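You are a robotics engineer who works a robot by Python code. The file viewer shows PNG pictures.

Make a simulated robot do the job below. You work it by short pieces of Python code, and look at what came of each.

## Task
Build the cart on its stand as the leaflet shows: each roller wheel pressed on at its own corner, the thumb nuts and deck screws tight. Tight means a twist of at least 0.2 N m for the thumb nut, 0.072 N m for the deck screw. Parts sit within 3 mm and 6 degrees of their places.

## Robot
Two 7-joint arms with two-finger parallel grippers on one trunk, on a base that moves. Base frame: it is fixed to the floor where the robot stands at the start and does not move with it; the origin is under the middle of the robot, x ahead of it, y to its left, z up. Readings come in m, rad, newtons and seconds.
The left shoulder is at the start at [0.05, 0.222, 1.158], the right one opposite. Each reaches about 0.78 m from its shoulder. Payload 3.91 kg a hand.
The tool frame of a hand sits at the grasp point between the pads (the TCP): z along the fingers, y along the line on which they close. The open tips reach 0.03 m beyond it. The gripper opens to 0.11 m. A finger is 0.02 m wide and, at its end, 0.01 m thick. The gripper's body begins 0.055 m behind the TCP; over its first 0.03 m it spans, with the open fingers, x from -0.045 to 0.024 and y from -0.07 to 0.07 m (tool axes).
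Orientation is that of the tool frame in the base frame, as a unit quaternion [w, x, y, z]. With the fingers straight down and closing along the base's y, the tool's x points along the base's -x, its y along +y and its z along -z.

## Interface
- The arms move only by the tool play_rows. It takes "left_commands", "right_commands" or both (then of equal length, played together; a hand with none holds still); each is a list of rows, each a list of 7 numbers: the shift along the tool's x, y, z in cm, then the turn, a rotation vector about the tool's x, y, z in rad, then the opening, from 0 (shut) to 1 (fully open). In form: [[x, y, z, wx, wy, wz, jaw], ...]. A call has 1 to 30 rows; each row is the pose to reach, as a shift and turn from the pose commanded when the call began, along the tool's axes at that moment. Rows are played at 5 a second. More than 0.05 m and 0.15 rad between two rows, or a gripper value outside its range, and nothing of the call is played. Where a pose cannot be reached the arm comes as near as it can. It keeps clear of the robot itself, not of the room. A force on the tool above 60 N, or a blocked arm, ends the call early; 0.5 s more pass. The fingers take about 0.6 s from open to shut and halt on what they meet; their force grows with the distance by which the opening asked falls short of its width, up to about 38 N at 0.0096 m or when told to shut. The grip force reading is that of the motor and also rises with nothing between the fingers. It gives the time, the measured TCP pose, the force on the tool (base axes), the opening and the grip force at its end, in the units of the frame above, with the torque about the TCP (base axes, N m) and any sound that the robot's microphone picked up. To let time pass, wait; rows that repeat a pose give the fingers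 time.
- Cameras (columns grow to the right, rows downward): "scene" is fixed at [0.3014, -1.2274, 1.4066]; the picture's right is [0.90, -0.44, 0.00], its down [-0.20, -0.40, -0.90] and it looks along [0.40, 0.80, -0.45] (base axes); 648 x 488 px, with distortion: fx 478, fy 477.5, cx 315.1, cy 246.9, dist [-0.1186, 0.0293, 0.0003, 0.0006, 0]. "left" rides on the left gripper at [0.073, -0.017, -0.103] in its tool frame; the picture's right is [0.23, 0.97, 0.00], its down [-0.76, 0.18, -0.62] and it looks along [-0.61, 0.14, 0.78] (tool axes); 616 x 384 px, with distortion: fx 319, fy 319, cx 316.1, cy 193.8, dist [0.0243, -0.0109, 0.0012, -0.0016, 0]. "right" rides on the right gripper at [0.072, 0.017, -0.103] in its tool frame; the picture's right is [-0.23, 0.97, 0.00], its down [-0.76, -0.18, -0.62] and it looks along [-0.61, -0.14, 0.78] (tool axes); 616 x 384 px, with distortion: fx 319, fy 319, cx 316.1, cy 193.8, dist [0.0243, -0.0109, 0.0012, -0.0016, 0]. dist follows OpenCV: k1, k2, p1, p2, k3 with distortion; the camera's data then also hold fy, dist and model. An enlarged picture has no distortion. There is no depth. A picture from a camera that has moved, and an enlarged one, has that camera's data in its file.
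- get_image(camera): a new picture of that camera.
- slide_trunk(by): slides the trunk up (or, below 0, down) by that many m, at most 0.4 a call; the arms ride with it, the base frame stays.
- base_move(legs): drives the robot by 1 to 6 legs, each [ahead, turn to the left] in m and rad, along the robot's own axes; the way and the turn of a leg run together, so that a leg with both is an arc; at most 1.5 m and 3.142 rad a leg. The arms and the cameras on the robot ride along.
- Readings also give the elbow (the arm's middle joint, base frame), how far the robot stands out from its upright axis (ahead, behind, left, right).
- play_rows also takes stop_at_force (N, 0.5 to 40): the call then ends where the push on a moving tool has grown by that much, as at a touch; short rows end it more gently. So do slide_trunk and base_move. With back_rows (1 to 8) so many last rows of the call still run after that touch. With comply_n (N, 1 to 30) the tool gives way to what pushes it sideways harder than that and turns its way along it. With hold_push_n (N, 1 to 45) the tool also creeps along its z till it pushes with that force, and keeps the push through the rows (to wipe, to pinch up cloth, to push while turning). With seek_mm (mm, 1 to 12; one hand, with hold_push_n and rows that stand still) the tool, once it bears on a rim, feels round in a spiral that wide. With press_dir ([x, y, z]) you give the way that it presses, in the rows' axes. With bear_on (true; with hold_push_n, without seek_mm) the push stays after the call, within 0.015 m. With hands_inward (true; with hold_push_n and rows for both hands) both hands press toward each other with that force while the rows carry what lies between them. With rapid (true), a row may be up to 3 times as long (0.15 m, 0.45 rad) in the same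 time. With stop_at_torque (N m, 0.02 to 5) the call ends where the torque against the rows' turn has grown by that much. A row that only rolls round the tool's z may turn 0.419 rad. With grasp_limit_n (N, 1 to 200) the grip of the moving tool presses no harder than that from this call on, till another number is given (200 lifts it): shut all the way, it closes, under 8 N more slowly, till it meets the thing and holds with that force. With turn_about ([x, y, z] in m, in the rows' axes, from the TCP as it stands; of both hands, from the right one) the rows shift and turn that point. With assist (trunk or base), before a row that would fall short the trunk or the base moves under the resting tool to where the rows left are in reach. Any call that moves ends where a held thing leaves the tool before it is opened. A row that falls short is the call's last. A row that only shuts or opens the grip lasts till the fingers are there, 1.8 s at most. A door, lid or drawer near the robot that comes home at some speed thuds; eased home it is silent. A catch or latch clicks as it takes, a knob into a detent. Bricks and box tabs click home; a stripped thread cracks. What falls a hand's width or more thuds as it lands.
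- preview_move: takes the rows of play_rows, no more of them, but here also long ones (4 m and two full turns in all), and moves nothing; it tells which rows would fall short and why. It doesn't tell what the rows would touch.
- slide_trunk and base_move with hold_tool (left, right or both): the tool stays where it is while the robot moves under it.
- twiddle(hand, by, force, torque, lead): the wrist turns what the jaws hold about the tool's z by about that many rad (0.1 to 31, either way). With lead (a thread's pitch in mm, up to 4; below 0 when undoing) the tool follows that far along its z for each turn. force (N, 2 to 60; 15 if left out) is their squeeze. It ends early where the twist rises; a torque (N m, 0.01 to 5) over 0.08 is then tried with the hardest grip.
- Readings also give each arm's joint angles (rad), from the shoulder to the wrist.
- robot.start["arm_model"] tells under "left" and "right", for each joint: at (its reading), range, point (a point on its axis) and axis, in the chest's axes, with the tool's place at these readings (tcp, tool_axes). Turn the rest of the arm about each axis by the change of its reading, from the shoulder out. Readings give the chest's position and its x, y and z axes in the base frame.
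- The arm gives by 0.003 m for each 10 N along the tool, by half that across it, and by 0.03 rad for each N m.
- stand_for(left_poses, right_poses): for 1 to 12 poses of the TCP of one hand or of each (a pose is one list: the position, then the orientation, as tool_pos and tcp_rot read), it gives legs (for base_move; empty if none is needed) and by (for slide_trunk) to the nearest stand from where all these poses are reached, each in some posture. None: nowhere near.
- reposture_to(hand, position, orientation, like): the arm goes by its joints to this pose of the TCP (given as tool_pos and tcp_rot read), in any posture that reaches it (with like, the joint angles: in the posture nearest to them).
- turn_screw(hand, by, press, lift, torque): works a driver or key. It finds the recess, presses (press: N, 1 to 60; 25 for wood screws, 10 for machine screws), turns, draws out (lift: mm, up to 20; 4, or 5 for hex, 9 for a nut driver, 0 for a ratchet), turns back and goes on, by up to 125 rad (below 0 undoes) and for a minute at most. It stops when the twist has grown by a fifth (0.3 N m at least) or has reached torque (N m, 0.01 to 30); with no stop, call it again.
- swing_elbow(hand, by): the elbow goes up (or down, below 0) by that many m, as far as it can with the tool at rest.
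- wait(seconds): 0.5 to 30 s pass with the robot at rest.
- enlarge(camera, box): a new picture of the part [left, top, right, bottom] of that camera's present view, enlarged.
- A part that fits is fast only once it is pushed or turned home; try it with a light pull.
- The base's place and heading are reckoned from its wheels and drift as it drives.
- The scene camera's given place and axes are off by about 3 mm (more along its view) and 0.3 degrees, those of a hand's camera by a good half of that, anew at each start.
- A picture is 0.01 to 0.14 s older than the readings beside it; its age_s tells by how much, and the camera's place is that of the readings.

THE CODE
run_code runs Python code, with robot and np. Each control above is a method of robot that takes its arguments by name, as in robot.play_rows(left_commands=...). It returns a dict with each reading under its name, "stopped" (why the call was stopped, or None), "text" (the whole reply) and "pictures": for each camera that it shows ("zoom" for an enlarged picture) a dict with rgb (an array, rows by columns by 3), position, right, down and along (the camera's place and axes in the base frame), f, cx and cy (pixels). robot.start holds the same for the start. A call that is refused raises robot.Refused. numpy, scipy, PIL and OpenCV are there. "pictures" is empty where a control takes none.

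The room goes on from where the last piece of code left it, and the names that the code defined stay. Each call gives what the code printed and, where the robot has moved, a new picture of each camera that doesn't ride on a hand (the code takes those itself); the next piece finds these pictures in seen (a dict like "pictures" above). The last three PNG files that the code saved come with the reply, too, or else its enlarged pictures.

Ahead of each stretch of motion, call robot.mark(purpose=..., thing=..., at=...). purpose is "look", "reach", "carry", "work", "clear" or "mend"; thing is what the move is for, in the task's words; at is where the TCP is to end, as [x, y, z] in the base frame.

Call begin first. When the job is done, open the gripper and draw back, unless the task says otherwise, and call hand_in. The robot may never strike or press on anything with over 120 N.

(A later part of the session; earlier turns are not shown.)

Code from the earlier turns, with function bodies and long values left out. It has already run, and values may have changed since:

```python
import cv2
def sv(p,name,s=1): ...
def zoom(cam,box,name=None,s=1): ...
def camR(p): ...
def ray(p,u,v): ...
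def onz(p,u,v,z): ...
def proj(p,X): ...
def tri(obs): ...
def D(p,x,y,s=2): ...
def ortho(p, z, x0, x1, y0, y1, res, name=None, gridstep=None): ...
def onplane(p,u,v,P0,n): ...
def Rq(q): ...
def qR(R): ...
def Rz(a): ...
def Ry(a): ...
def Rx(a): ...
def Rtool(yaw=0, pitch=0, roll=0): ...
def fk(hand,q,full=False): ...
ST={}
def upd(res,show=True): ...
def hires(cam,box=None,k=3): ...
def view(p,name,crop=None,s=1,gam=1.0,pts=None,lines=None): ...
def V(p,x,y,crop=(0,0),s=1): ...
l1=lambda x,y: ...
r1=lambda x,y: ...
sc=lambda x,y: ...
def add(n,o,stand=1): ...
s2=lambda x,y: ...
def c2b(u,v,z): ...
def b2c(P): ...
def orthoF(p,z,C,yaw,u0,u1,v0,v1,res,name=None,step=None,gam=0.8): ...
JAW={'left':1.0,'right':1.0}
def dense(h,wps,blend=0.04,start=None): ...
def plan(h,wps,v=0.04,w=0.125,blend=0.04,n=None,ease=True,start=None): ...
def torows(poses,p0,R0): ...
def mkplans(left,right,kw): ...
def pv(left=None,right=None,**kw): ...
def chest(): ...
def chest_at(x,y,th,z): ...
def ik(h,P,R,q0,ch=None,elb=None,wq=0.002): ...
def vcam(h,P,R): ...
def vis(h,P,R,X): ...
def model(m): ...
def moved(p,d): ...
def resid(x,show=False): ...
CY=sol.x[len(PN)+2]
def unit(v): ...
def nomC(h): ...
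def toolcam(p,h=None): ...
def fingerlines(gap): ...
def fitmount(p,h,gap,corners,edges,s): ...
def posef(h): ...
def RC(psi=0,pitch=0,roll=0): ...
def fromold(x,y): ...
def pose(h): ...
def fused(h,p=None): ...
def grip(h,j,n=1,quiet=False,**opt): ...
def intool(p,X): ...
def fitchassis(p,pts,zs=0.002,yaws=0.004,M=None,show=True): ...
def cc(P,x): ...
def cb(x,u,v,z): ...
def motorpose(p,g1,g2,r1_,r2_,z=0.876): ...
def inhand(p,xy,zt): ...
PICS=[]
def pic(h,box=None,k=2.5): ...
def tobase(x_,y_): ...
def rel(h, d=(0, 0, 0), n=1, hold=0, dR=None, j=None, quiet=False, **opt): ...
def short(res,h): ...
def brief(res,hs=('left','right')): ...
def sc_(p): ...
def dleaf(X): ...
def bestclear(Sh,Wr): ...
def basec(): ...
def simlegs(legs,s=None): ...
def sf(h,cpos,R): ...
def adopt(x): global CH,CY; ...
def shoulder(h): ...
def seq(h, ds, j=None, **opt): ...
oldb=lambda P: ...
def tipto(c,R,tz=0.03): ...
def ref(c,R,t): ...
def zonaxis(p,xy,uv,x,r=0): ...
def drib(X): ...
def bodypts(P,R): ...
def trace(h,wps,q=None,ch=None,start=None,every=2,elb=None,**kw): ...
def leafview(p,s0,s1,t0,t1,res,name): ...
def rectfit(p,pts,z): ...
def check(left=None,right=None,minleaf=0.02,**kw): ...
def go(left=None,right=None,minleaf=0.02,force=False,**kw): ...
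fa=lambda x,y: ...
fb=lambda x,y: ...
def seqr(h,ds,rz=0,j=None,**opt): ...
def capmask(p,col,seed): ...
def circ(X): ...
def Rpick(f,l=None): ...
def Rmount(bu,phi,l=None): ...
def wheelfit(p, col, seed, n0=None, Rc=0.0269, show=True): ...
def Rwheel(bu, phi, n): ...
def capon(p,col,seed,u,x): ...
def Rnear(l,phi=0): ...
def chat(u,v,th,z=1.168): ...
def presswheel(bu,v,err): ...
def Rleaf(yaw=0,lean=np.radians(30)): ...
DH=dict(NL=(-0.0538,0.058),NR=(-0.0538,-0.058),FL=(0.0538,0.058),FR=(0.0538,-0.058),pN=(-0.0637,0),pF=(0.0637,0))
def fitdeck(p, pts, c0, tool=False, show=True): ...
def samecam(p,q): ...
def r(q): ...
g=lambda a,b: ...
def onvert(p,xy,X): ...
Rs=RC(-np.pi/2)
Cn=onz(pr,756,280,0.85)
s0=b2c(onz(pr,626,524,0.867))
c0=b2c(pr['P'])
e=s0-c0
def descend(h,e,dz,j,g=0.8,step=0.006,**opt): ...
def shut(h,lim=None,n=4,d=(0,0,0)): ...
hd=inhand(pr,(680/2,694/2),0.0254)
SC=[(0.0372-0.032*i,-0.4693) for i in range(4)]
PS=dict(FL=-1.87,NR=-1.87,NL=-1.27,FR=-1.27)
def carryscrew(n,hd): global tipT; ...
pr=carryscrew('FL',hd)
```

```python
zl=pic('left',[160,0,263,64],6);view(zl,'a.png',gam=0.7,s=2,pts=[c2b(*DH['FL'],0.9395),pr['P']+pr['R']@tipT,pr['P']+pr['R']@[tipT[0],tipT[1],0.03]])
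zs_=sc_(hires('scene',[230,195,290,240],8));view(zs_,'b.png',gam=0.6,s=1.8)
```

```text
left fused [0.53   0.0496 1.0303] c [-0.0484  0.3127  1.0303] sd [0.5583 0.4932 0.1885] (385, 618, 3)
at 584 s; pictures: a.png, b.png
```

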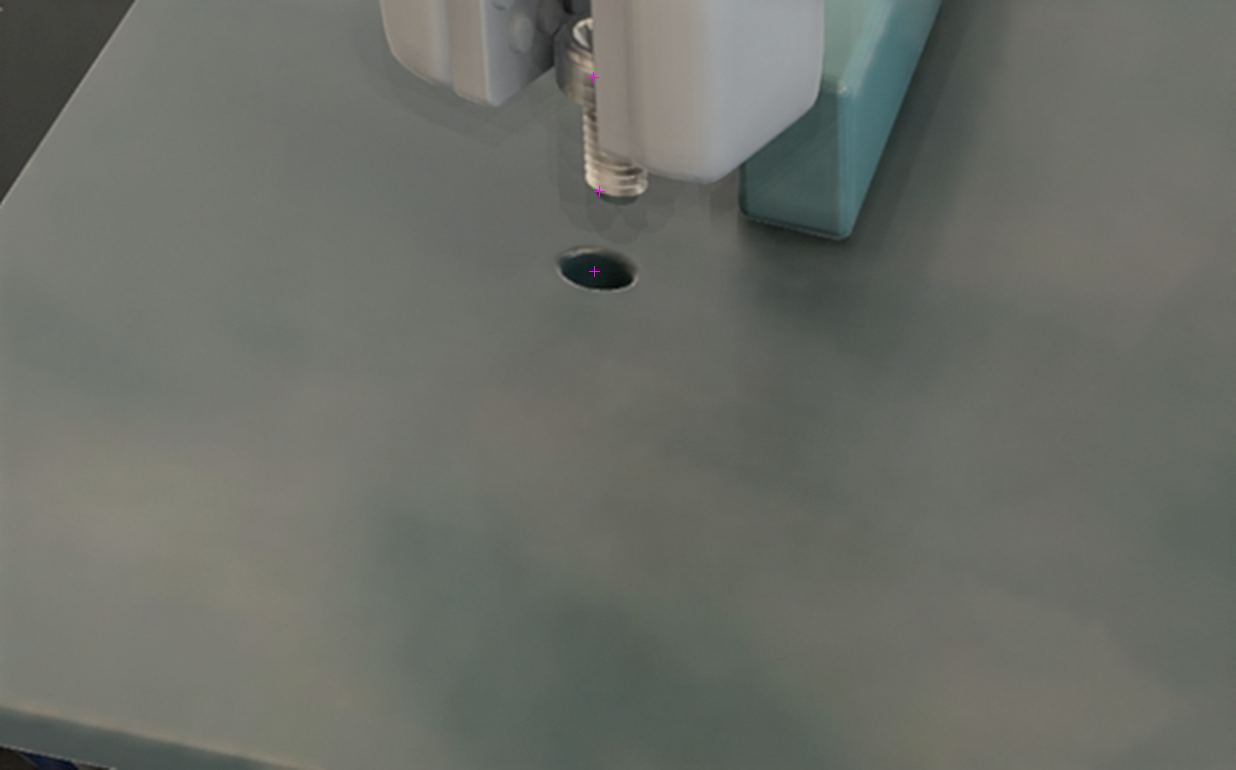

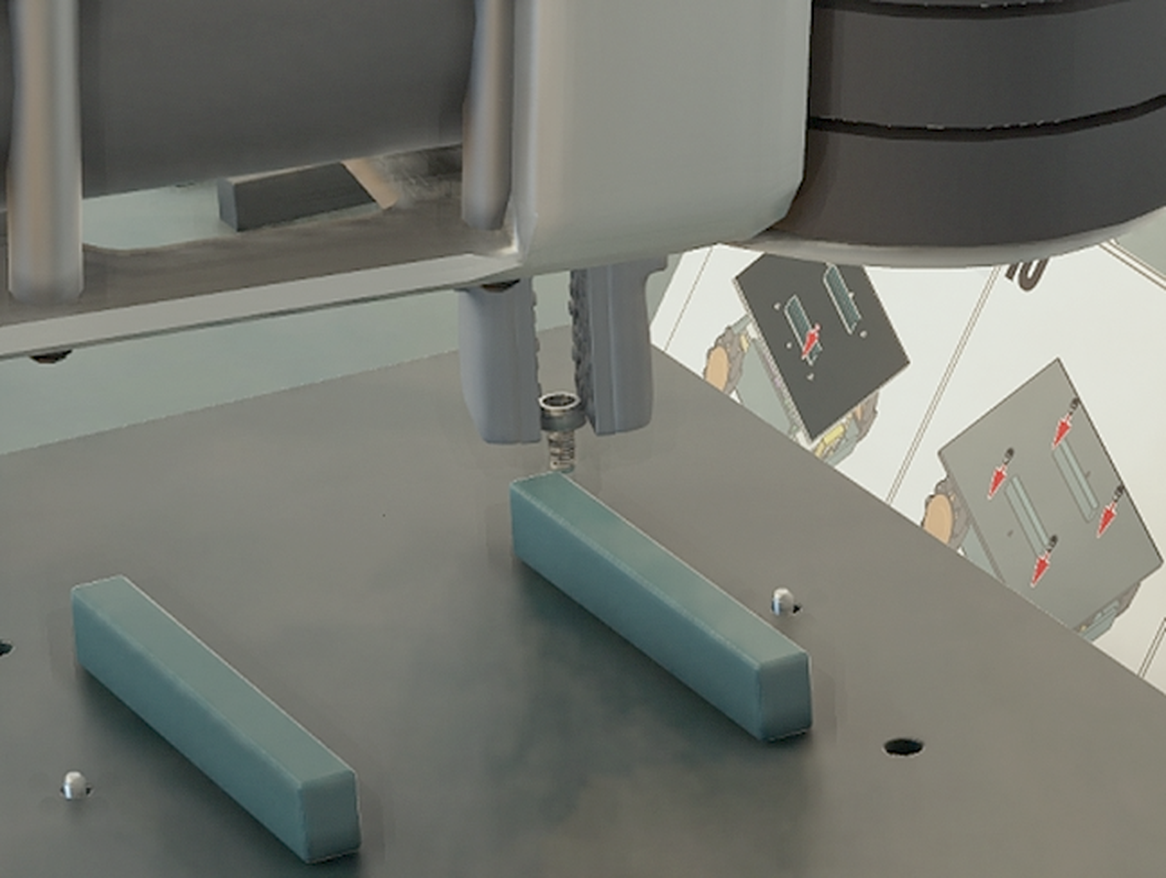

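```python
def screwerr(p,hole,tip,zt=None):
    zt=tipT[2]-0.0011 if zt is None else zt
    t=inhand(p,tip,zt);T=b2c(p['P']+p['R']@t);H=b2c(onz(p,*hole,0.9395));print('tip tool',t.round(4),'tip',T.round(4),'hole',H.round(4),'err',((H-T)[:2]*1000).round(2));return H-T
e=screwerr(pr,(543,456),(519,514))
seq('right',[(0.7*e[0],0.7*e[1],-0.002),(0.7*e[0],0.7*e[1],-0.005)])
pr=pic('right',[230,50,410,190],6);view(pr,'a.png',gam=0.6,crop=(400,380,660,640),s=3)
zl=pic('left',[160,0,263,64],6);view(zl,'b.png',gam=0.7,s=3,crop=(200,30,420,190))
```

```text
tip tool [-0.0009  0.      0.0383] tip [0.0525 0.0582 0.948 ] hole [0.0548 0.058  0.9395] err [ 2.23 -0.2 ]
t 584.9 stops so far: 3
   right c [0.0551 0.0577 0.9807] z [-0.0043 -0.0009 -1.    ] F(uvz) [ 0.2 -0.3  0.6] T [-0.007  0.031  0.03 ] gap 0.0081 29.1 []
right fused [ 0.6618 -0.1916  0.9806] c [0.0551 0.058  0.9806] sd [0.2931 0.4392 0.2134] (842, 1082, 3)
left fused [0.53   0.0496 1.0303] c [-0.0485  0.3127  1.0303] sd [0.5251 0.4916 0.2343] (385, 618, 3)
at 585 s; pictures: scene, a.png, b.png
```

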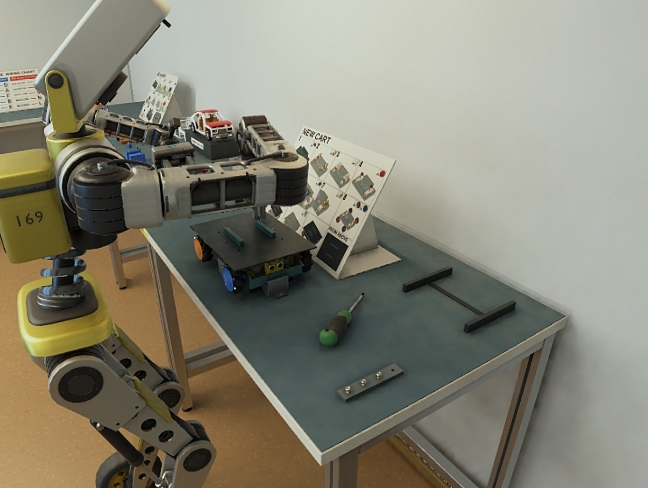

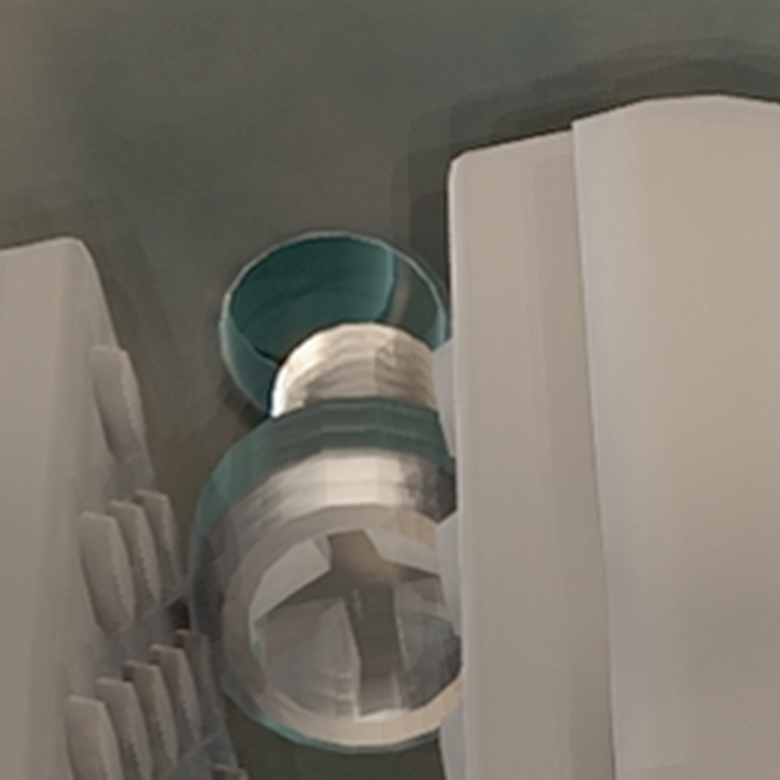

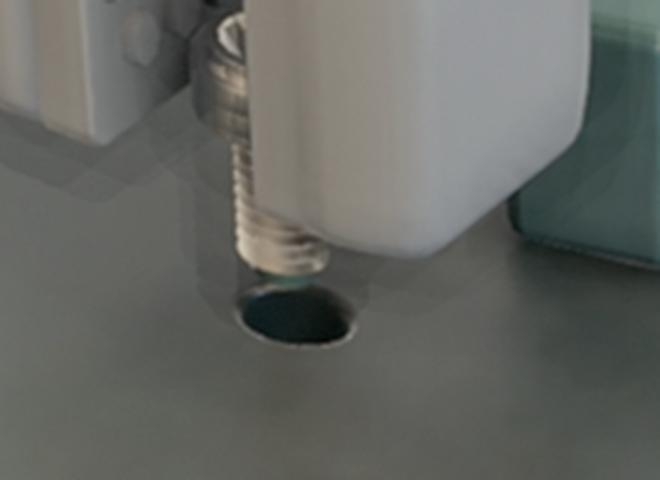

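```python
g3=lambda a,b,x0=400,y0=380,s=3:(x0+(a+.5)/s-.5,y0+(b+.5)/s-.5)
e=screwerr(pr,g3(334,331),g3(361,401))
def insertscrew(e,g=0.6,n=7):
    ds=[(g*e[0],g*e[1],-0.0005)]+[(g*e[0],g*e[1],-0.0005-0.0015*i) for i in range(1,n+1)]
    res=seq('right',ds,stop_at_force=3)
    p=pic('right',[230,50,410,190],6);view(p,'a.png',gam=0.6,crop=(400,380,660,640),s=3)
    print('tip z',b2c(p['P']+p['R']@tipT).round(4));return p
pr=insertscrew(e)
zl=pic('left',[160,0,263,64],6);view(zl,'b.png',gam=0.7,s=3,crop=(200,30,420,190))
zs_=sc_(hires('scene',[230,195,290,240],8));view(zs_,'c.png',gam=0.6,s=1.8)
```

```text
tip tool [-0.0009  0.0001  0.0383] tip [0.0548 0.0571 0.9423] hole [0.0544 0.0581 0.9395] err [-0.31  0.97]
t 586.7 stops so far: 3 | stopped in row 6 (right hand): the force on the tool changed by as much as was asked; the commanded pose now lies on the row's line, as far along as the tool got
   right c [0.0554 0.0584 0.9739] z [-0.0059  0.0005 -1.    ] F(uvz) [-2.5  1.6  0.6] T [0.029 0.077 0.01 ] gap 0.0081 28.8 []
right fused [ 0.6614 -0.1912  0.9739] c [0.0548 0.0585 0.9739] sd [0.9522 0.0303 0.0626] (842, 1082, 3)
tip z [0.0547 0.0581 0.9345]
left fused [0.5297 0.0498 1.0303] c [-0.0487  0.3129  1.0303] sd [0.5208 0.4784 0.1695] (385, 618, 3)
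at 587 s; pictures: scene, a.png, b.png, c.png
```

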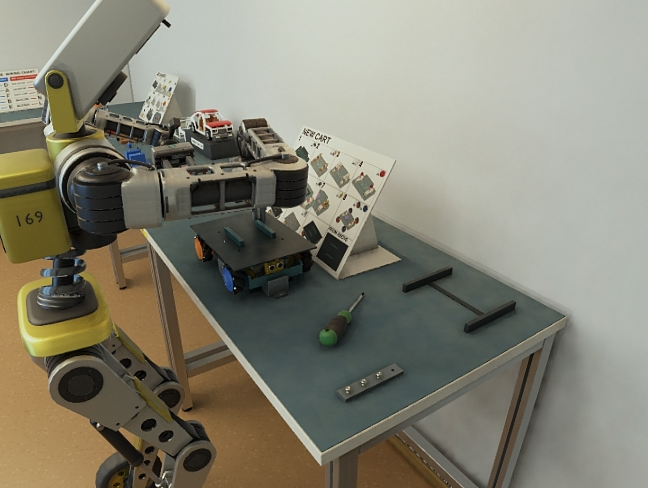

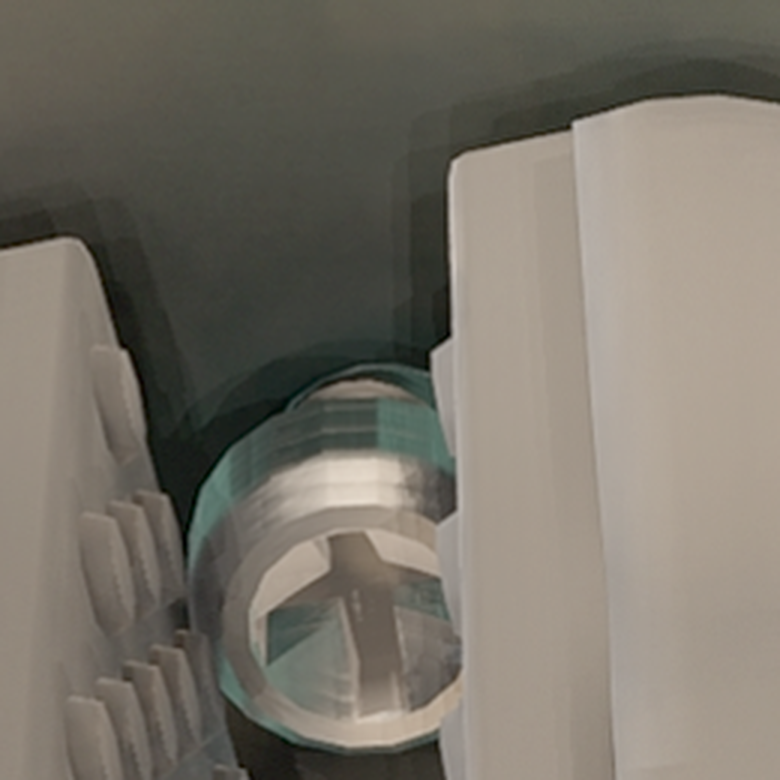

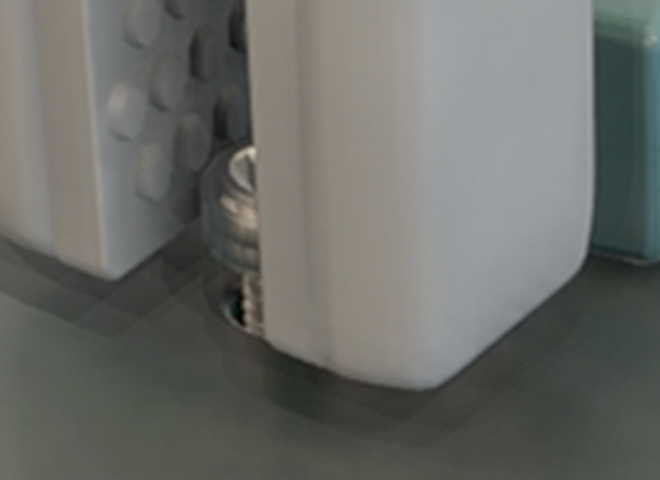

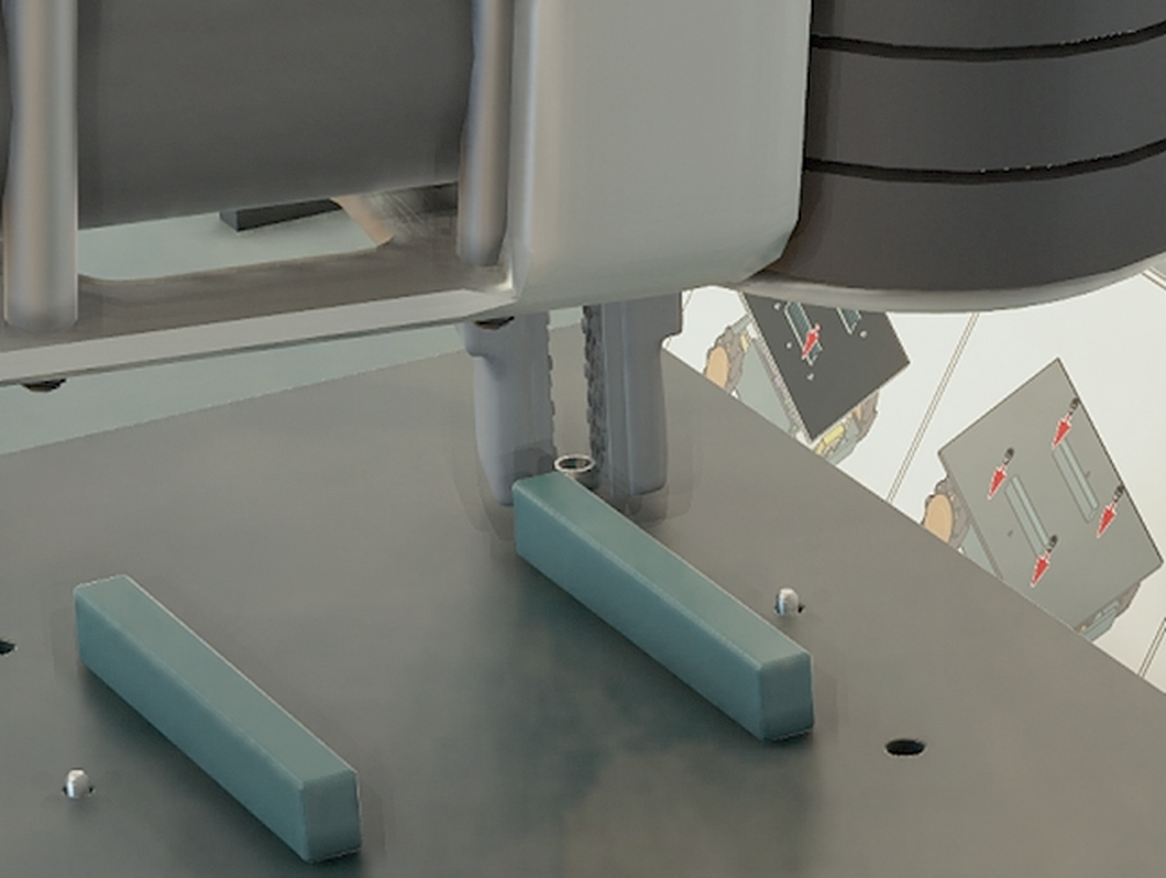

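```python
robot.mark(purpose='clear',thing='deck screw',at=list(c2b(*DH['FL'],1.01)))
grip('right',0.14)
pr=pic('right',[230,50,410,190],6);view(pr,'a.png',gam=0.6,crop=(400,380,660,640),s=3)
zl=pic('left',[160,0,263,64],6);view(zl,'b.png',gam=0.7,s=3,crop=(200,30,420,190))
```

```text
t 587.2 stops so far: 3
   right c [0.0557 0.0578 0.9735] z [ 0.0008 -0.0043 -1.    ] F(uvz) [-0.3  0.1 -0.3] T [ 0.01  -0.001  0.   ] gap 0.0149 0.1 [('left_mean force', [0.13, 0.02, -0.03]), ('right_mean force', [-1.07, 0.16, -0.27])]
      q [1.506, 0.147, -1.47, 1.529, -1.641, 1.663, 0.082] elb [-0.0265 -0.2177  1.1415]
right fused [ 0.6622 -0.192   0.9739] c [0.0555 0.0576 0.9739] sd [0.4018 0.291  0.5922] (842, 1082, 3)
left fused [0.53   0.0497 1.0302] c [-0.0484  0.3127  1.0302] sd [0.531  0.4634 0.1751] (385, 618, 3)
at 587 s; pictures: scene, a.png, b.png
```

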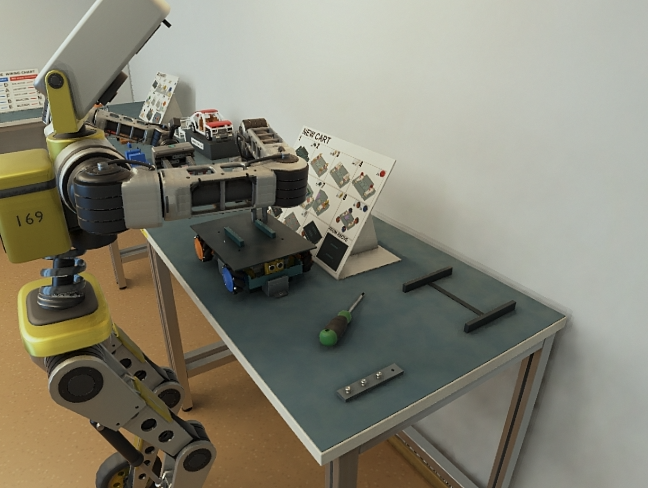

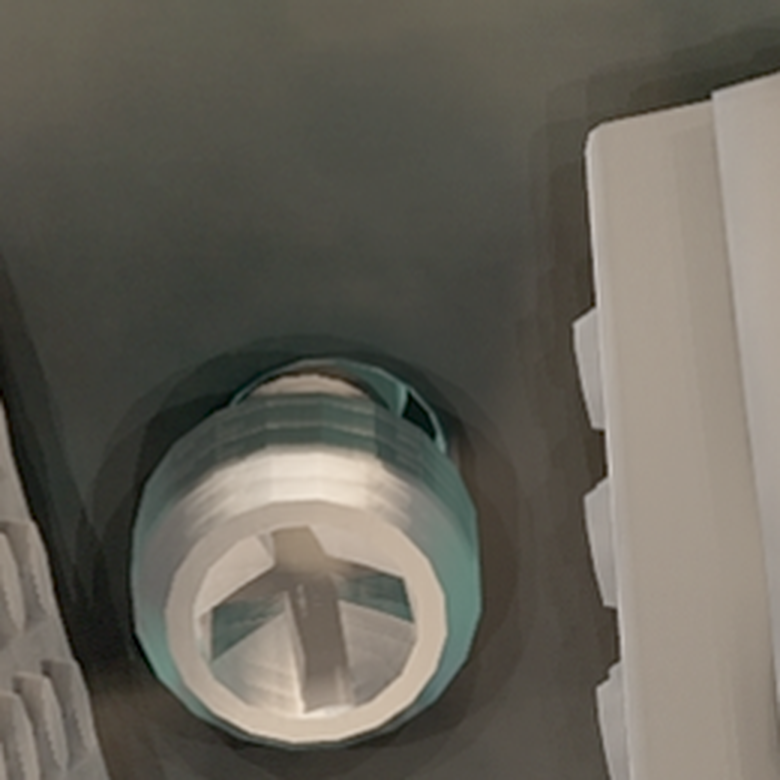

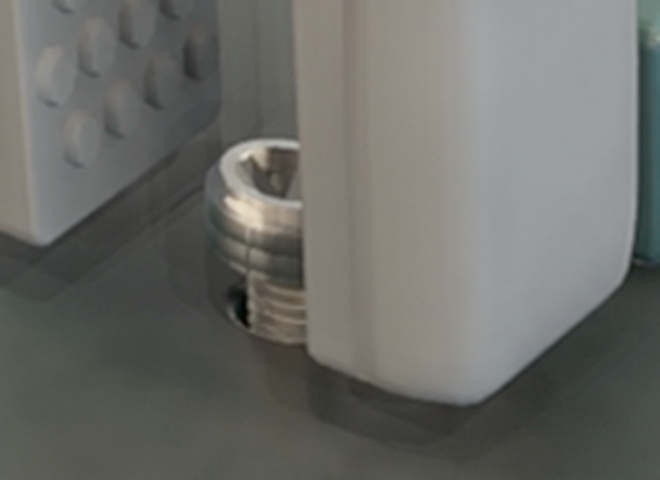

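```python
sp=[p for p in PICS if p.get('cam')=='right' and p['rgb'].shape[:2]==(903,1202)]
TPL=[(sp[0]['rgb'][524-62:524+40,626-50:626+50].copy(),(50,62)),(sp[1]['rgb'][637-70:637+42,583-54:583+54].copy(),(54,70))]
def findhead(p,k,X):
    T,(ox,oy)=TPL[k];uv=proj(p,X)[0].astype(int);r_=130
    x0,y0=max(0,uv[0]-r_),max(0,uv[1]-r_);sub=p['rgb'][y0:uv[1]+r_,x0:uv[0]+r_]
    m=cv2.matchTemplate(sub,T,cv2.TM_CCOEFF_NORMED);_,sc,_,loc=cv2.minMaxLoc(m)
    xy=(x0+loc[0]+ox,y0+loc[1]+oy);print('head',xy,'score %.2f'%sc);return xy,sc
def fetchscrew(i):
    P,R=pose('right');c0=b2c(P)
    robot.mark(purpose='reach',thing='deck screw',at=list(c2b(*SC[i],0.8925)))
    go(right=[(c2b(c0[0],c0[1],1.015),R,0.14),(c2b(0.5*(c0[0]+SC[i][0]),-0.23,1.015),Rs,0.2),(c2b(*SC[i],0.96),Rs,0.2),(c2b(SC[i][0]+0.001,SC[i][1],0.908),Rs,0.2)],blend=0.02,v=0.034)
    p=pic('right',[220,40,420,190],6);xy,sc=findhead(p,0,c2b(*SC[i],0.867));view(p,'a.png',gam=0.7,pts=[onz(p,*xy,0.867)],crop=(300,350,900,800))
    assert sc>0.6
    s0=b2c(onz(p,*xy,0.867));c0=b2c(p['P']);e=s0-c0;print(s0,e);assert np.linalg.norm(s0[:2]-SC[i])<0.004
    descend('right',e,0.8925-c0[2],0.16)
    p=pic('right',[220,40,420,190],6);xy,sc=findhead(p,1,c2b(*SC[i],0.867));view(p,'b.png',gam=0.7,pts=[onz(p,*xy,0.867)],crop=(300,350,900,800))
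    hd=inhand(p,xy,p['P'][2]-0.867);print('in tool',hd);return p,hd,sc
pr,hd,sc=fetchscrew(1)
```

```text
right end c [ 0.0062 -0.4693  0.908 ] box [ 0.006 -0.469  0.908] [0.055 0.058 1.015] leaf min 0.131 (row 0) lowest 0.878 20 rows
t 591.7 stops so far: 3
   right c [ 0.0071 -0.4681  0.907 ] z [ 0.0008  0.0011 -1.    ] F(uvz) [ 0.3  0.5 -0.3] T [ 0.02  -0.002  0.   ] gap 0.022 0.1 []
      q [1.208, 1.461, -1.367, 1.6, -1.614, 1.415, -1.452] elb [-0.2781 -0.4813  1.1417]
right fused [ 0.674  -0.7195  0.907 ] c [ 0.0072 -0.4678  0.907 ] sd [0.2909 0.5203 0.1256] (903, 1202, 3)
head (np.int64(555), np.int64(572)) score 0.96
[ 0.0051 -0.469   0.867 ] [-0.0021 -0.0012 -0.04  ]
t 592.6 stops so far: 3
   right c [ 0.0048 -0.469   0.893 ] z [ 0.0006  0.0002 -1.    ] F(uvz) [-0.6 -0.   0.7] T [-0.011 -0.009  0.01 ] gap 0.0176 0.0 []
right fused [ 0.6716 -0.7212  0.8931] c [ 0.0046 -0.4692  0.8931] sd [0.3528 0.5459 0.2971] (903, 1202, 3)
head (np.int64(583), np.int64(637)) score 0.98
in tool [0.0001 0.0005 0.0261]
at 593 s; pictures: scene, a.png, b.png
```

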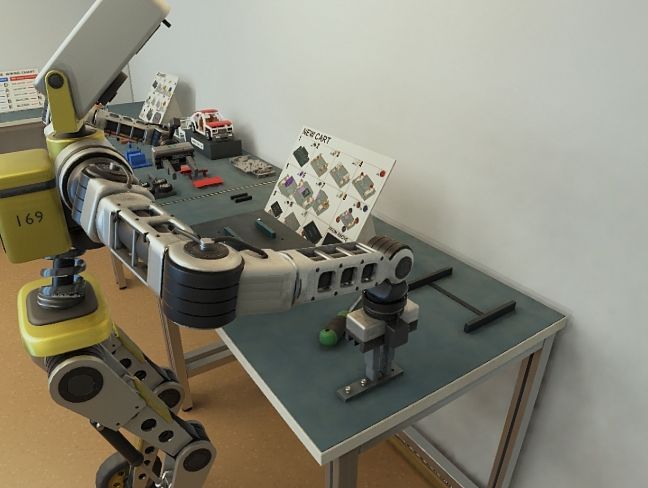

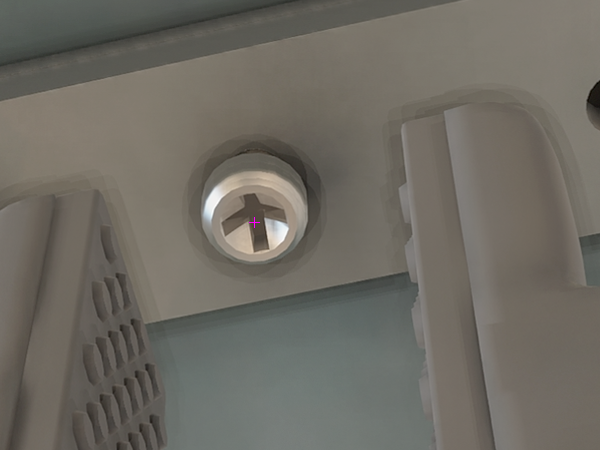

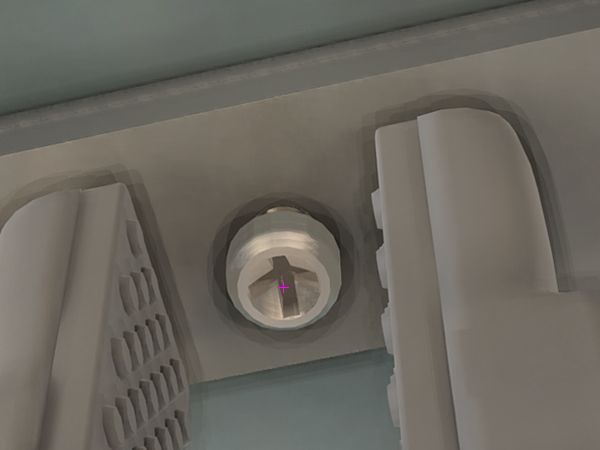

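```python
shut('right',20)
assert 0.007<ST['right_finger_gap']<0.009
pr=carryscrew('NL',np.array([hd[0]-0.0005,0,hd[2]-0.0003]))
view(pr,'a.png',gam=0.6,crop=(400,380,660,640),s=3)
zl=pic('left',[260,10,363,74],6);view(zl,'b.png',gam=0.7,s=2)
```

```text
t 594.0 stops so far: 3
   right c [ 0.0048 -0.469   0.8929] z [ 0.0013  0.0009 -1.    ] F(uvz) [-0.2  0.4 -0.4] T [ 0.003  0.03  -0.01 ] gap 0.0077 28.5 [('left_mean force', [0.09, 0.05, 0.12]), ('right_mean force', [-0.1, 0.16, -0.29])]
right end c [ 0.0048 -0.469   0.9069] box [ 0.005 -0.469  0.9  ] [ 0.005 -0.469  0.907] leaf min 0.291 (row 0) lowest 0.870 2 rows
t 594.9 stops so far: 3
   right c [ 0.0047 -0.4701  0.9067] z [ 0.0018  0.0004 -1.    ] F(uvz) [-0.  -0.1 -0.6] T [ 0.017  0.058 -0.02 ] gap 0.0077 27.5 []
      q [1.199, 1.471, -1.361, 1.606, -1.614, 1.41, -1.456] elb [-0.2804 -0.4825  1.1439]
right end c [-0.0539  0.0584  0.9863] box [-0.054 -0.466  0.925] [0.005 0.058 1.015] leaf min 0.204 (row 10) lowest 0.895 19 rows
t 599.4 stops so far: 3
   right c [-0.0538  0.0583  0.988 ] z [ 0.0003  0.0012 -1.    ] F(uvz) [-0.7  0.3 -0.4] T [0.021 0.008 0.04 ] gap 0.0077 28.1 []
      q [1.527, 0.18, -1.452, 1.937, -1.571, 1.689, -0.138] elb [-0.0273 -0.2275  1.1435]
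right fused [ 0.5534 -0.2039  0.9882] c [-0.054   0.0581  0.9882] sd [0.7271 0.2806 0.3819] (842, 1082, 3)
left fused [0.5301 0.0496 1.0302] c [-0.0483  0.3127  1.0302] sd [0.6899 0.5636 0.142 ] (385, 618, 3)
at 599 s; pictures: scene, a.png, b.png
```

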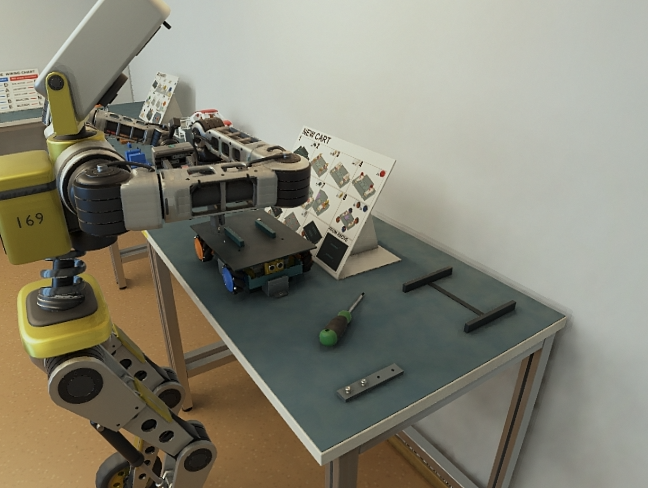

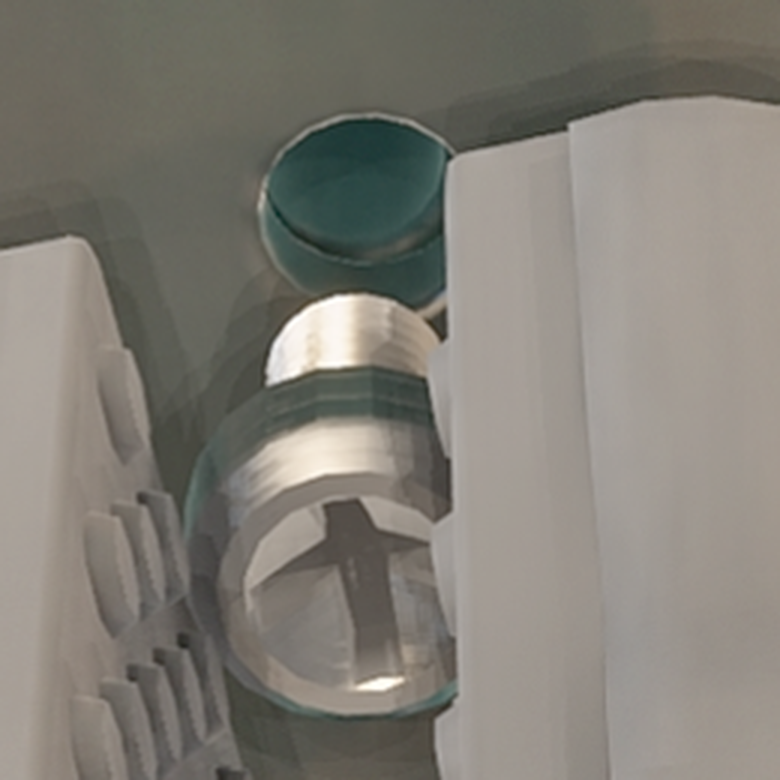

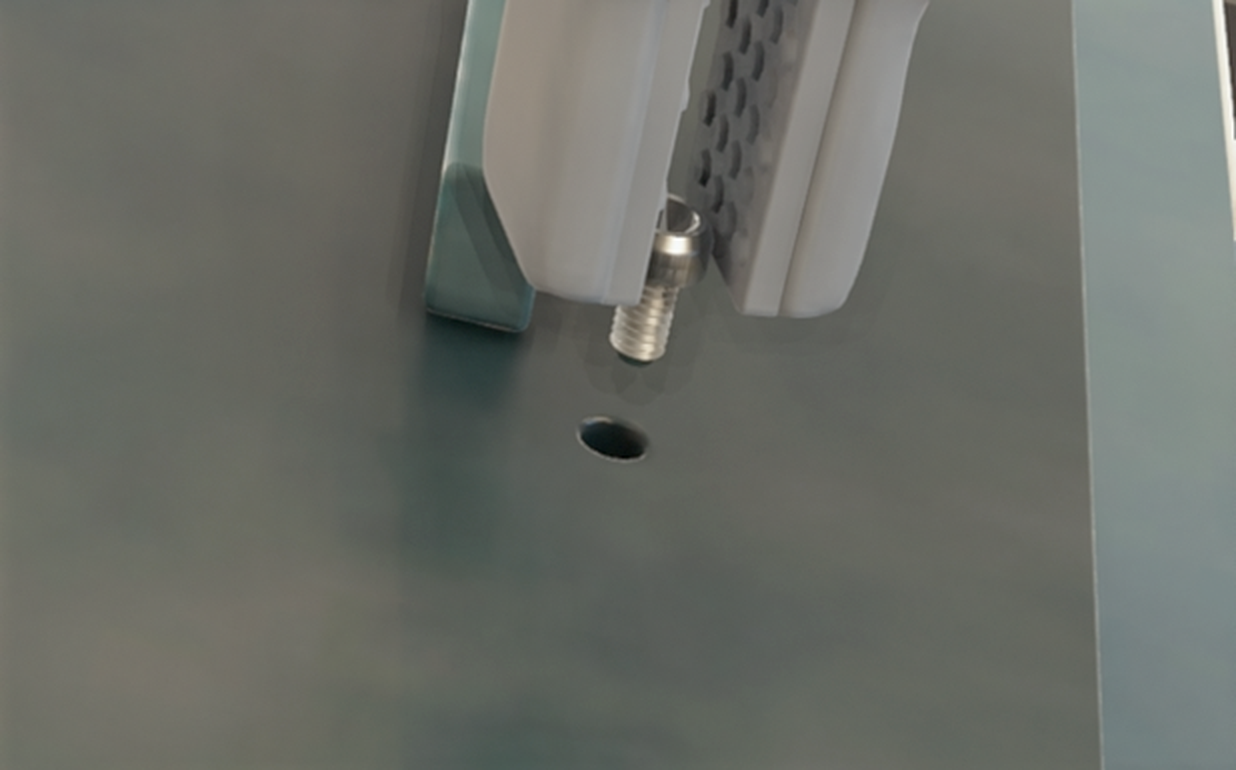

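```python
e=screwerr(pr,g3(367,214),g3(355,371));e[0]-=0.0003
def insertscrew(p,e,g=0.6):
    h=b2c(p['P']+p['R']@tipT)[2]-0.9395
    seq('right',[(g*e[0],g*e[1],-0.5*(h-0.002)),(g*e[0],g*e[1],-(h-0.002))]) if False else None
    zs=list(np.linspace(0,-(h-0.001),4)[1:])+[-(h-0.001)-0.0015*i for i in range(1,7)]
    res=seq('right',[(g*e[0],g*e[1],z) for z in zs],stop_at_force=3)
    p=pic('right',[230,50,410,190],6);view(p,'a.png',gam=0.6,crop=(400,380,660,640),s=3)
    print('tip z',b2c(p['P']+p['R']@tipT).round(4));return p
assert np.linalg.norm(e[:2])<0.002
pr=insertscrew(pr,e)
zl=pic('left',[260,10,363,74],6);view(zl,'b.png',gam=0.7,s=2)
```

```text
tip tool [-0.0002  0.0001  0.0387] tip [-0.0538  0.058   0.9494] hole [-0.0534  0.0578  0.9395] err [ 0.37 -0.2 ]
t 601.2 stops so far: 3 | stopped in row 7 (right hand): the force on the tool changed by as much as was asked; the commanded pose now lies on the row's line, as far along as the tool got
   right c [-0.0524  0.0589  0.9751] z [-0.0008 -0.0001 -1.    ] F(uvz) [-1.1  0.4 -3.3] T [0.003 0.03  0.03 ] gap 0.0078 28.1 []
right fused [ 0.5544 -0.2031  0.9751] c [-0.0529  0.0589  0.9751] sd [0.7994 0.1355 0.0871] (842, 1082, 3)
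tip z [-0.0529  0.0585  0.9353]
left fused [0.5301 0.0497 1.0302] c [-0.0483  0.3128  1.0302] sd [0.6964 0.5755 0.2215] (385, 618, 3)
at 601 s; pictures: scene, a.png, b.png
```

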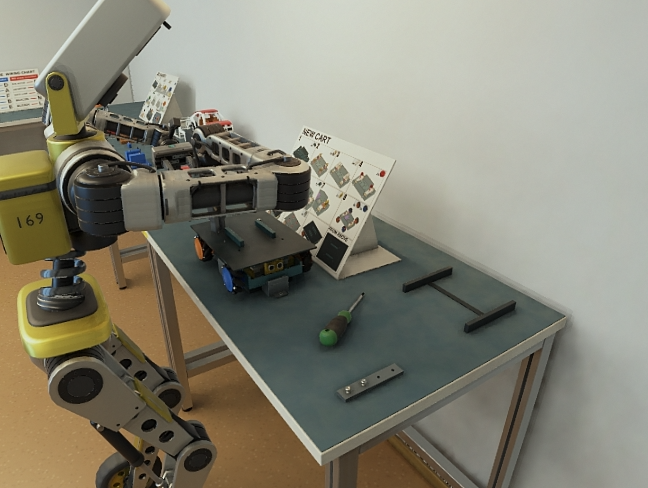

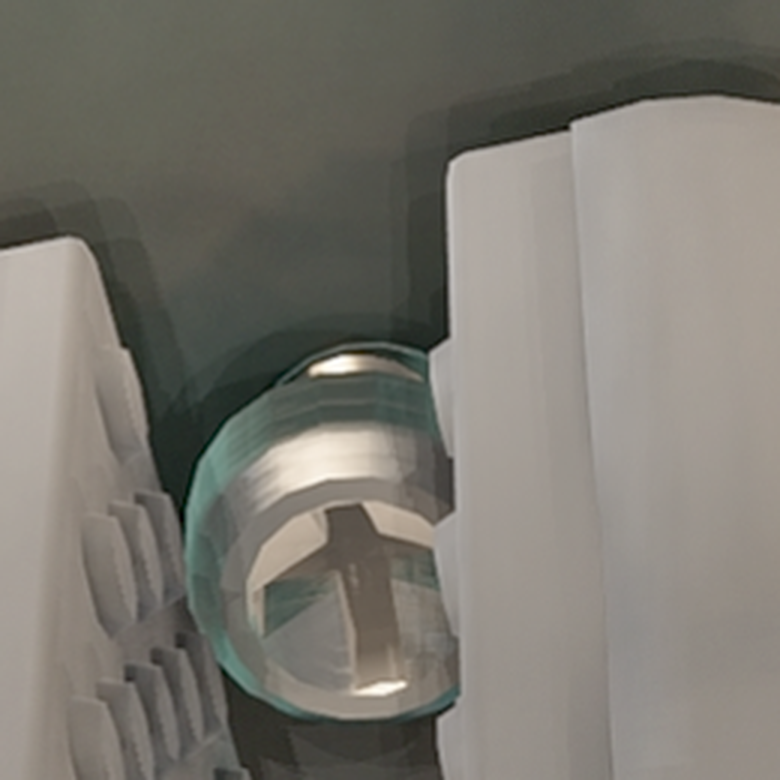

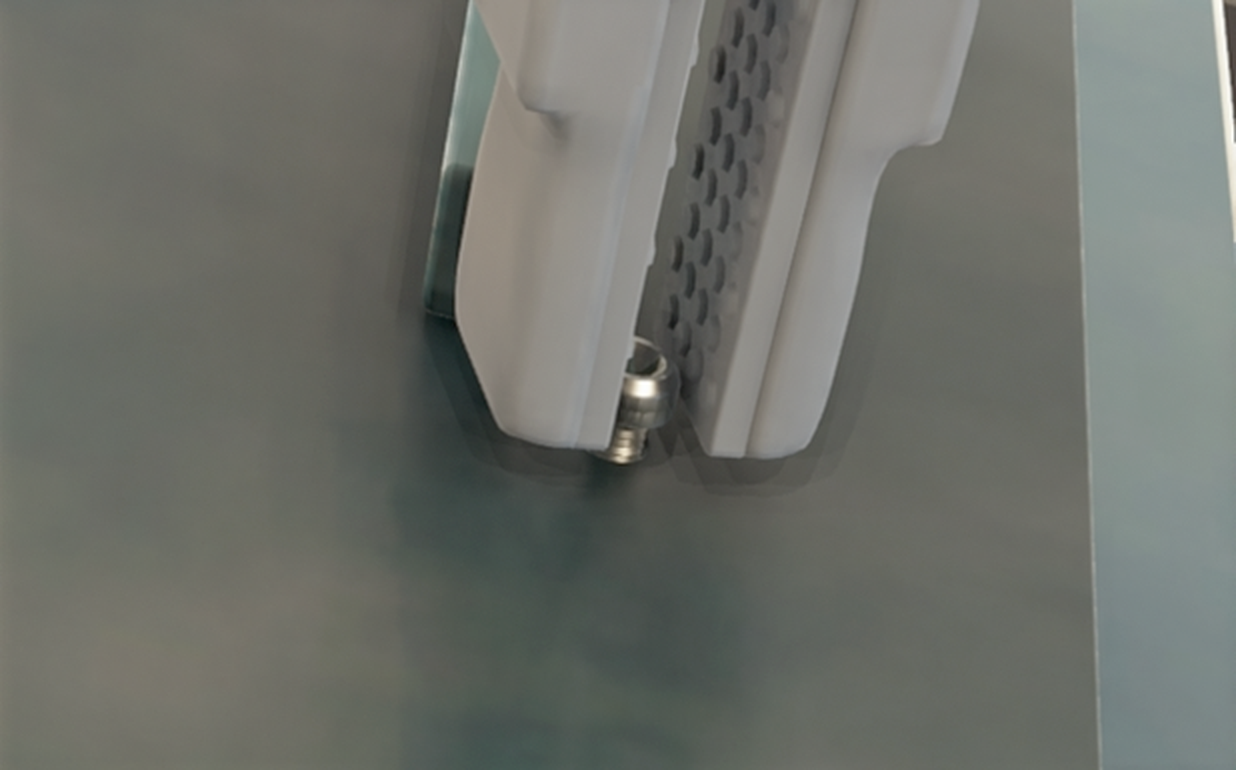

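```python
robot.mark(purpose='clear',thing='deck screw',at=list(c2b(*DH['NL'],1.01)))
grip('right',0.14)
p=pic('right',[230,50,410,190],6);view(p,'c.png',gam=0.6,crop=(400,380,660,640),s=3)
pr,hd,sc=fetchscrew(2)
assert sc>0.8 and abs(hd[1])<0.0013
shut('right',20)
assert 0.007<ST['right_finger_gap']<0.009
pr=carryscrew('FR',np.array([hd[0]-0.0003,0,hd[2]-0.0003]))
view(pr,'a.png',gam=0.6,crop=(400,380,660,640),s=3)
```

```text
t 601.8 stops so far: 3
   right c [-0.0537  0.0589  0.9764] z [ 0.0003  0.0006 -1.    ] F(uvz) [ 0.1 -0.1 -0.7] T [ 0.026 -0.033  0.   ] gap 0.0155 0.1 [('left_mean force', [0.11, 0.23, -0.07]), ('right_mean force', [-0.09, 0.32, -0.05])]
      q [1.508, 0.18, -1.473, 1.937, -1.597, 1.674, -0.141] elb [-0.027  -0.228   1.1415]
right fused [ 0.5536 -0.203   0.9765] c [-0.0537  0.059   0.9765] sd [0.6684 0.159  0.187 ] (842, 1082, 3)
right end c [-0.0258 -0.4693  0.908 ] box [-0.054 -0.469  0.908] [-0.026  0.059  1.015] leaf min 0.219 (row 0) lowest 0.878 20 rows
t 606.3 stops so far: 3
   right c [-0.0279 -0.4695  0.9077] z [-0.0022  0.0021 -1.    ] F(uvz) [ 0.4 -0.6 -0.7] T [ 0.03  -0.003  0.01 ] gap 0.0222 0.0 []
      q [1.168, 1.578, -1.354, 1.723, -1.595, 1.388, -1.443] elb [-0.3067 -0.4842  1.1489]
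right fused [ 0.6392 -0.7249  0.9077] c [-0.028  -0.4693  0.9077] sd [0.5512 0.5539 0.1706] (903, 1202, 3)
head (np.int64(586), np.int64(550)) score 0.97
[-0.0273 -0.4693  0.867 ] [ 0.0007 -0.0001 -0.0407]
t 607.3 stops so far: 3
   right c [-0.0258 -0.4698  0.8925] z [-0.0025  0.0007 -1.    ] F(uvz) [-0.3 -0.3  0.1] T [ 0.    0.   -0.02] gap 0.0172 0.0 []
right fused [ 0.6412 -0.7251  0.8928] c [-0.026  -0.4697  0.8928] sd [0.4083 0.1851 0.6209] (903, 1202, 3)
head (np.int64(566), np.int64(640)) score 0.96
in tool [ 0.0003 -0.0007  0.0258]
t 608.7 stops so far: 3
   right c [-0.0256 -0.4696  0.8926] z [-0.002   0.0007 -1.    ] F(uvz) [-0.8 -0.2 -0.1] T [-0.022 -0.018 -0.01 ] gap 0.0079 24.6 [('left_mean force', [-0.11, -0.22, 0.02]), ('right_mean force', [-0.18, -0.06, -0.06])]
right end c [-0.0256 -0.4696  0.9066] box [-0.026 -0.47   0.9  ] [-0.026 -0.47   0.907] leaf min 0.308 (row 0) lowest 0.870 2 rows
t 609.6 stops so far: 3
   right c [-0.0264 -0.47    0.9054] z [-0.0014  0.001  -1.    ] F(uvz) [ 0.1  0.7 -0.2] T [-0.013 -0.029  0.04 ] gap 0.0079 24.7 []
      q [1.157, 1.574, -1.349, 1.716, -1.597, 1.382, -1.447] elb [-0.3115 -0.4833  1.1525]
right end c [ 0.0538 -0.058   0.986 ] box [-0.026 -0.467  0.923] [ 0.054 -0.058  1.015] leaf min 0.118 (row 15) lowest 0.893 16 rows
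t 613.3 stops so far: 3
   right c [ 0.0547 -0.0588  0.9873] z [-0.0034 -0.0011 -1.    ] F(uvz) [-0.8 -0.1 -0.1] T [-0.002 -0.02  -0.01 ] gap 0.0079 24.9 []
      q [1.503, 0.513, -1.414, 1.782, -1.6, 1.707, -0.625] elb [-0.0568 -0.3209  1.1396]
right fused [ 0.6748 -0.3077  0.9874] c [ 0.0548 -0.0588  0.9874] sd [0.0934 0.3307 0.3386] (842, 1082, 3)
at 613 s; pictures: scene, c.png, b.png, a.png
```

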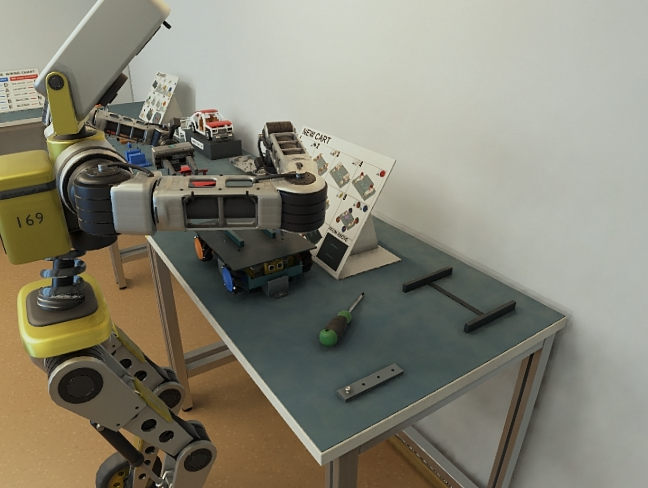

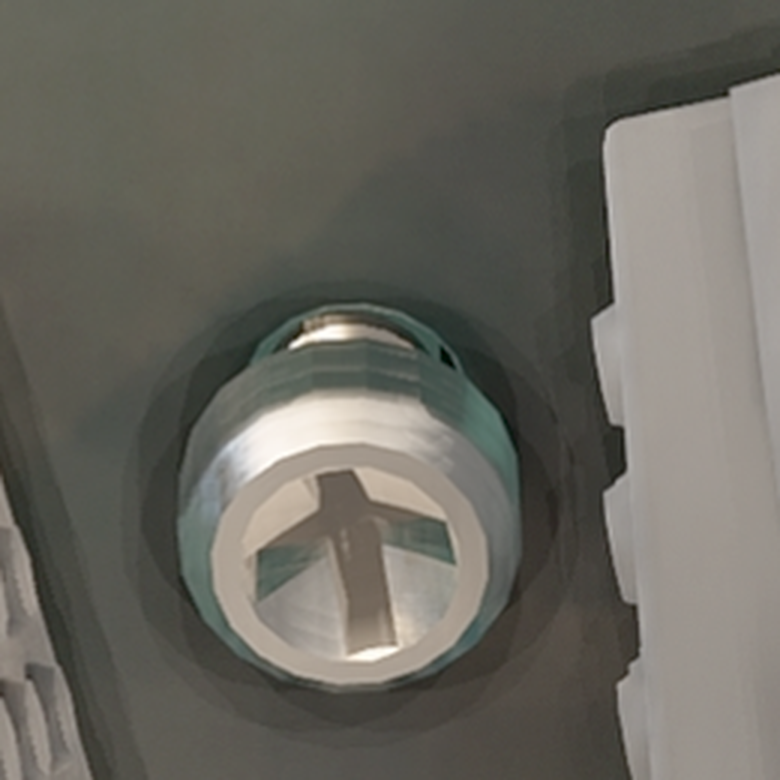

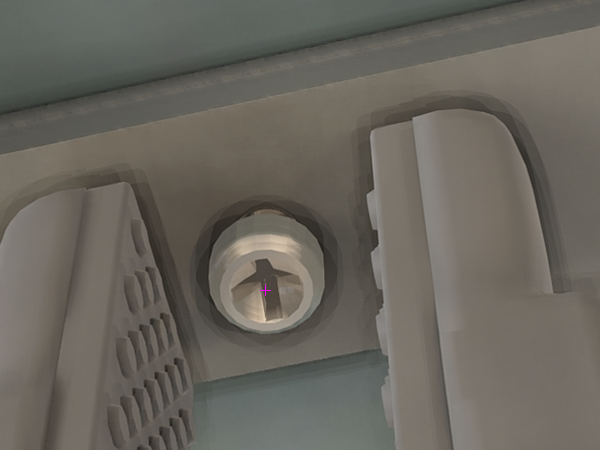

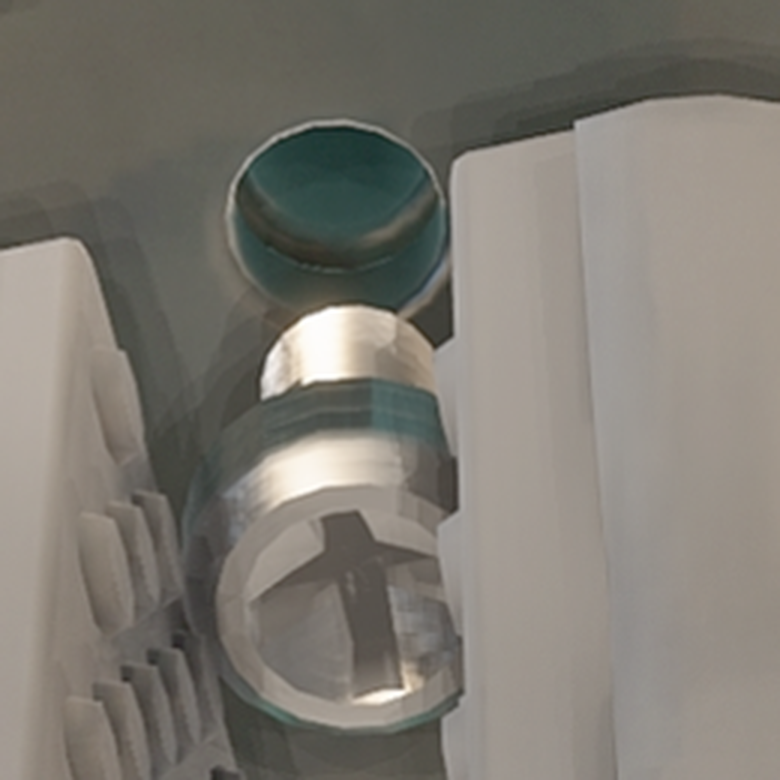

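```python
e=screwerr(pr,g3(336,221),g3(350,384));e[1]+=0.0004
assert np.linalg.norm(e[:2])<0.0025
pr=insertscrew(pr,e)
zs_=sc_(hires('scene',[255,215,315,260],8));view(zs_,'c.png',gam=0.6,s=1.5)
```

```text
tip tool [-0.0004 -0.0001  0.0384] tip [ 0.0547 -0.0592  0.9491] hole [ 0.0542 -0.0591  0.9395] err [-0.45  0.07]
t 615.4 stops so far: 3 | stopped in row 8 (right hand): the force on the tool changed by as much as was asked; the commanded pose now lies on the row's line, as far along as the tool got
   right c [ 0.054  -0.0582  0.9738] z [-0.0044 -0.0006 -1.    ] F(uvz) [-0.8 -0.   0.1] T [0.014 0.039 0.   ] gap 0.0079 24.9 []
right fused [ 0.6738 -0.307   0.974 ] c [ 0.0539 -0.0579  0.974 ] sd [0.3561 0.6057 0.4147] (842, 1082, 3)
tip z [ 0.0537 -0.0579  0.9346]
at 615 s; pictures: scene, a.png, c.png
```

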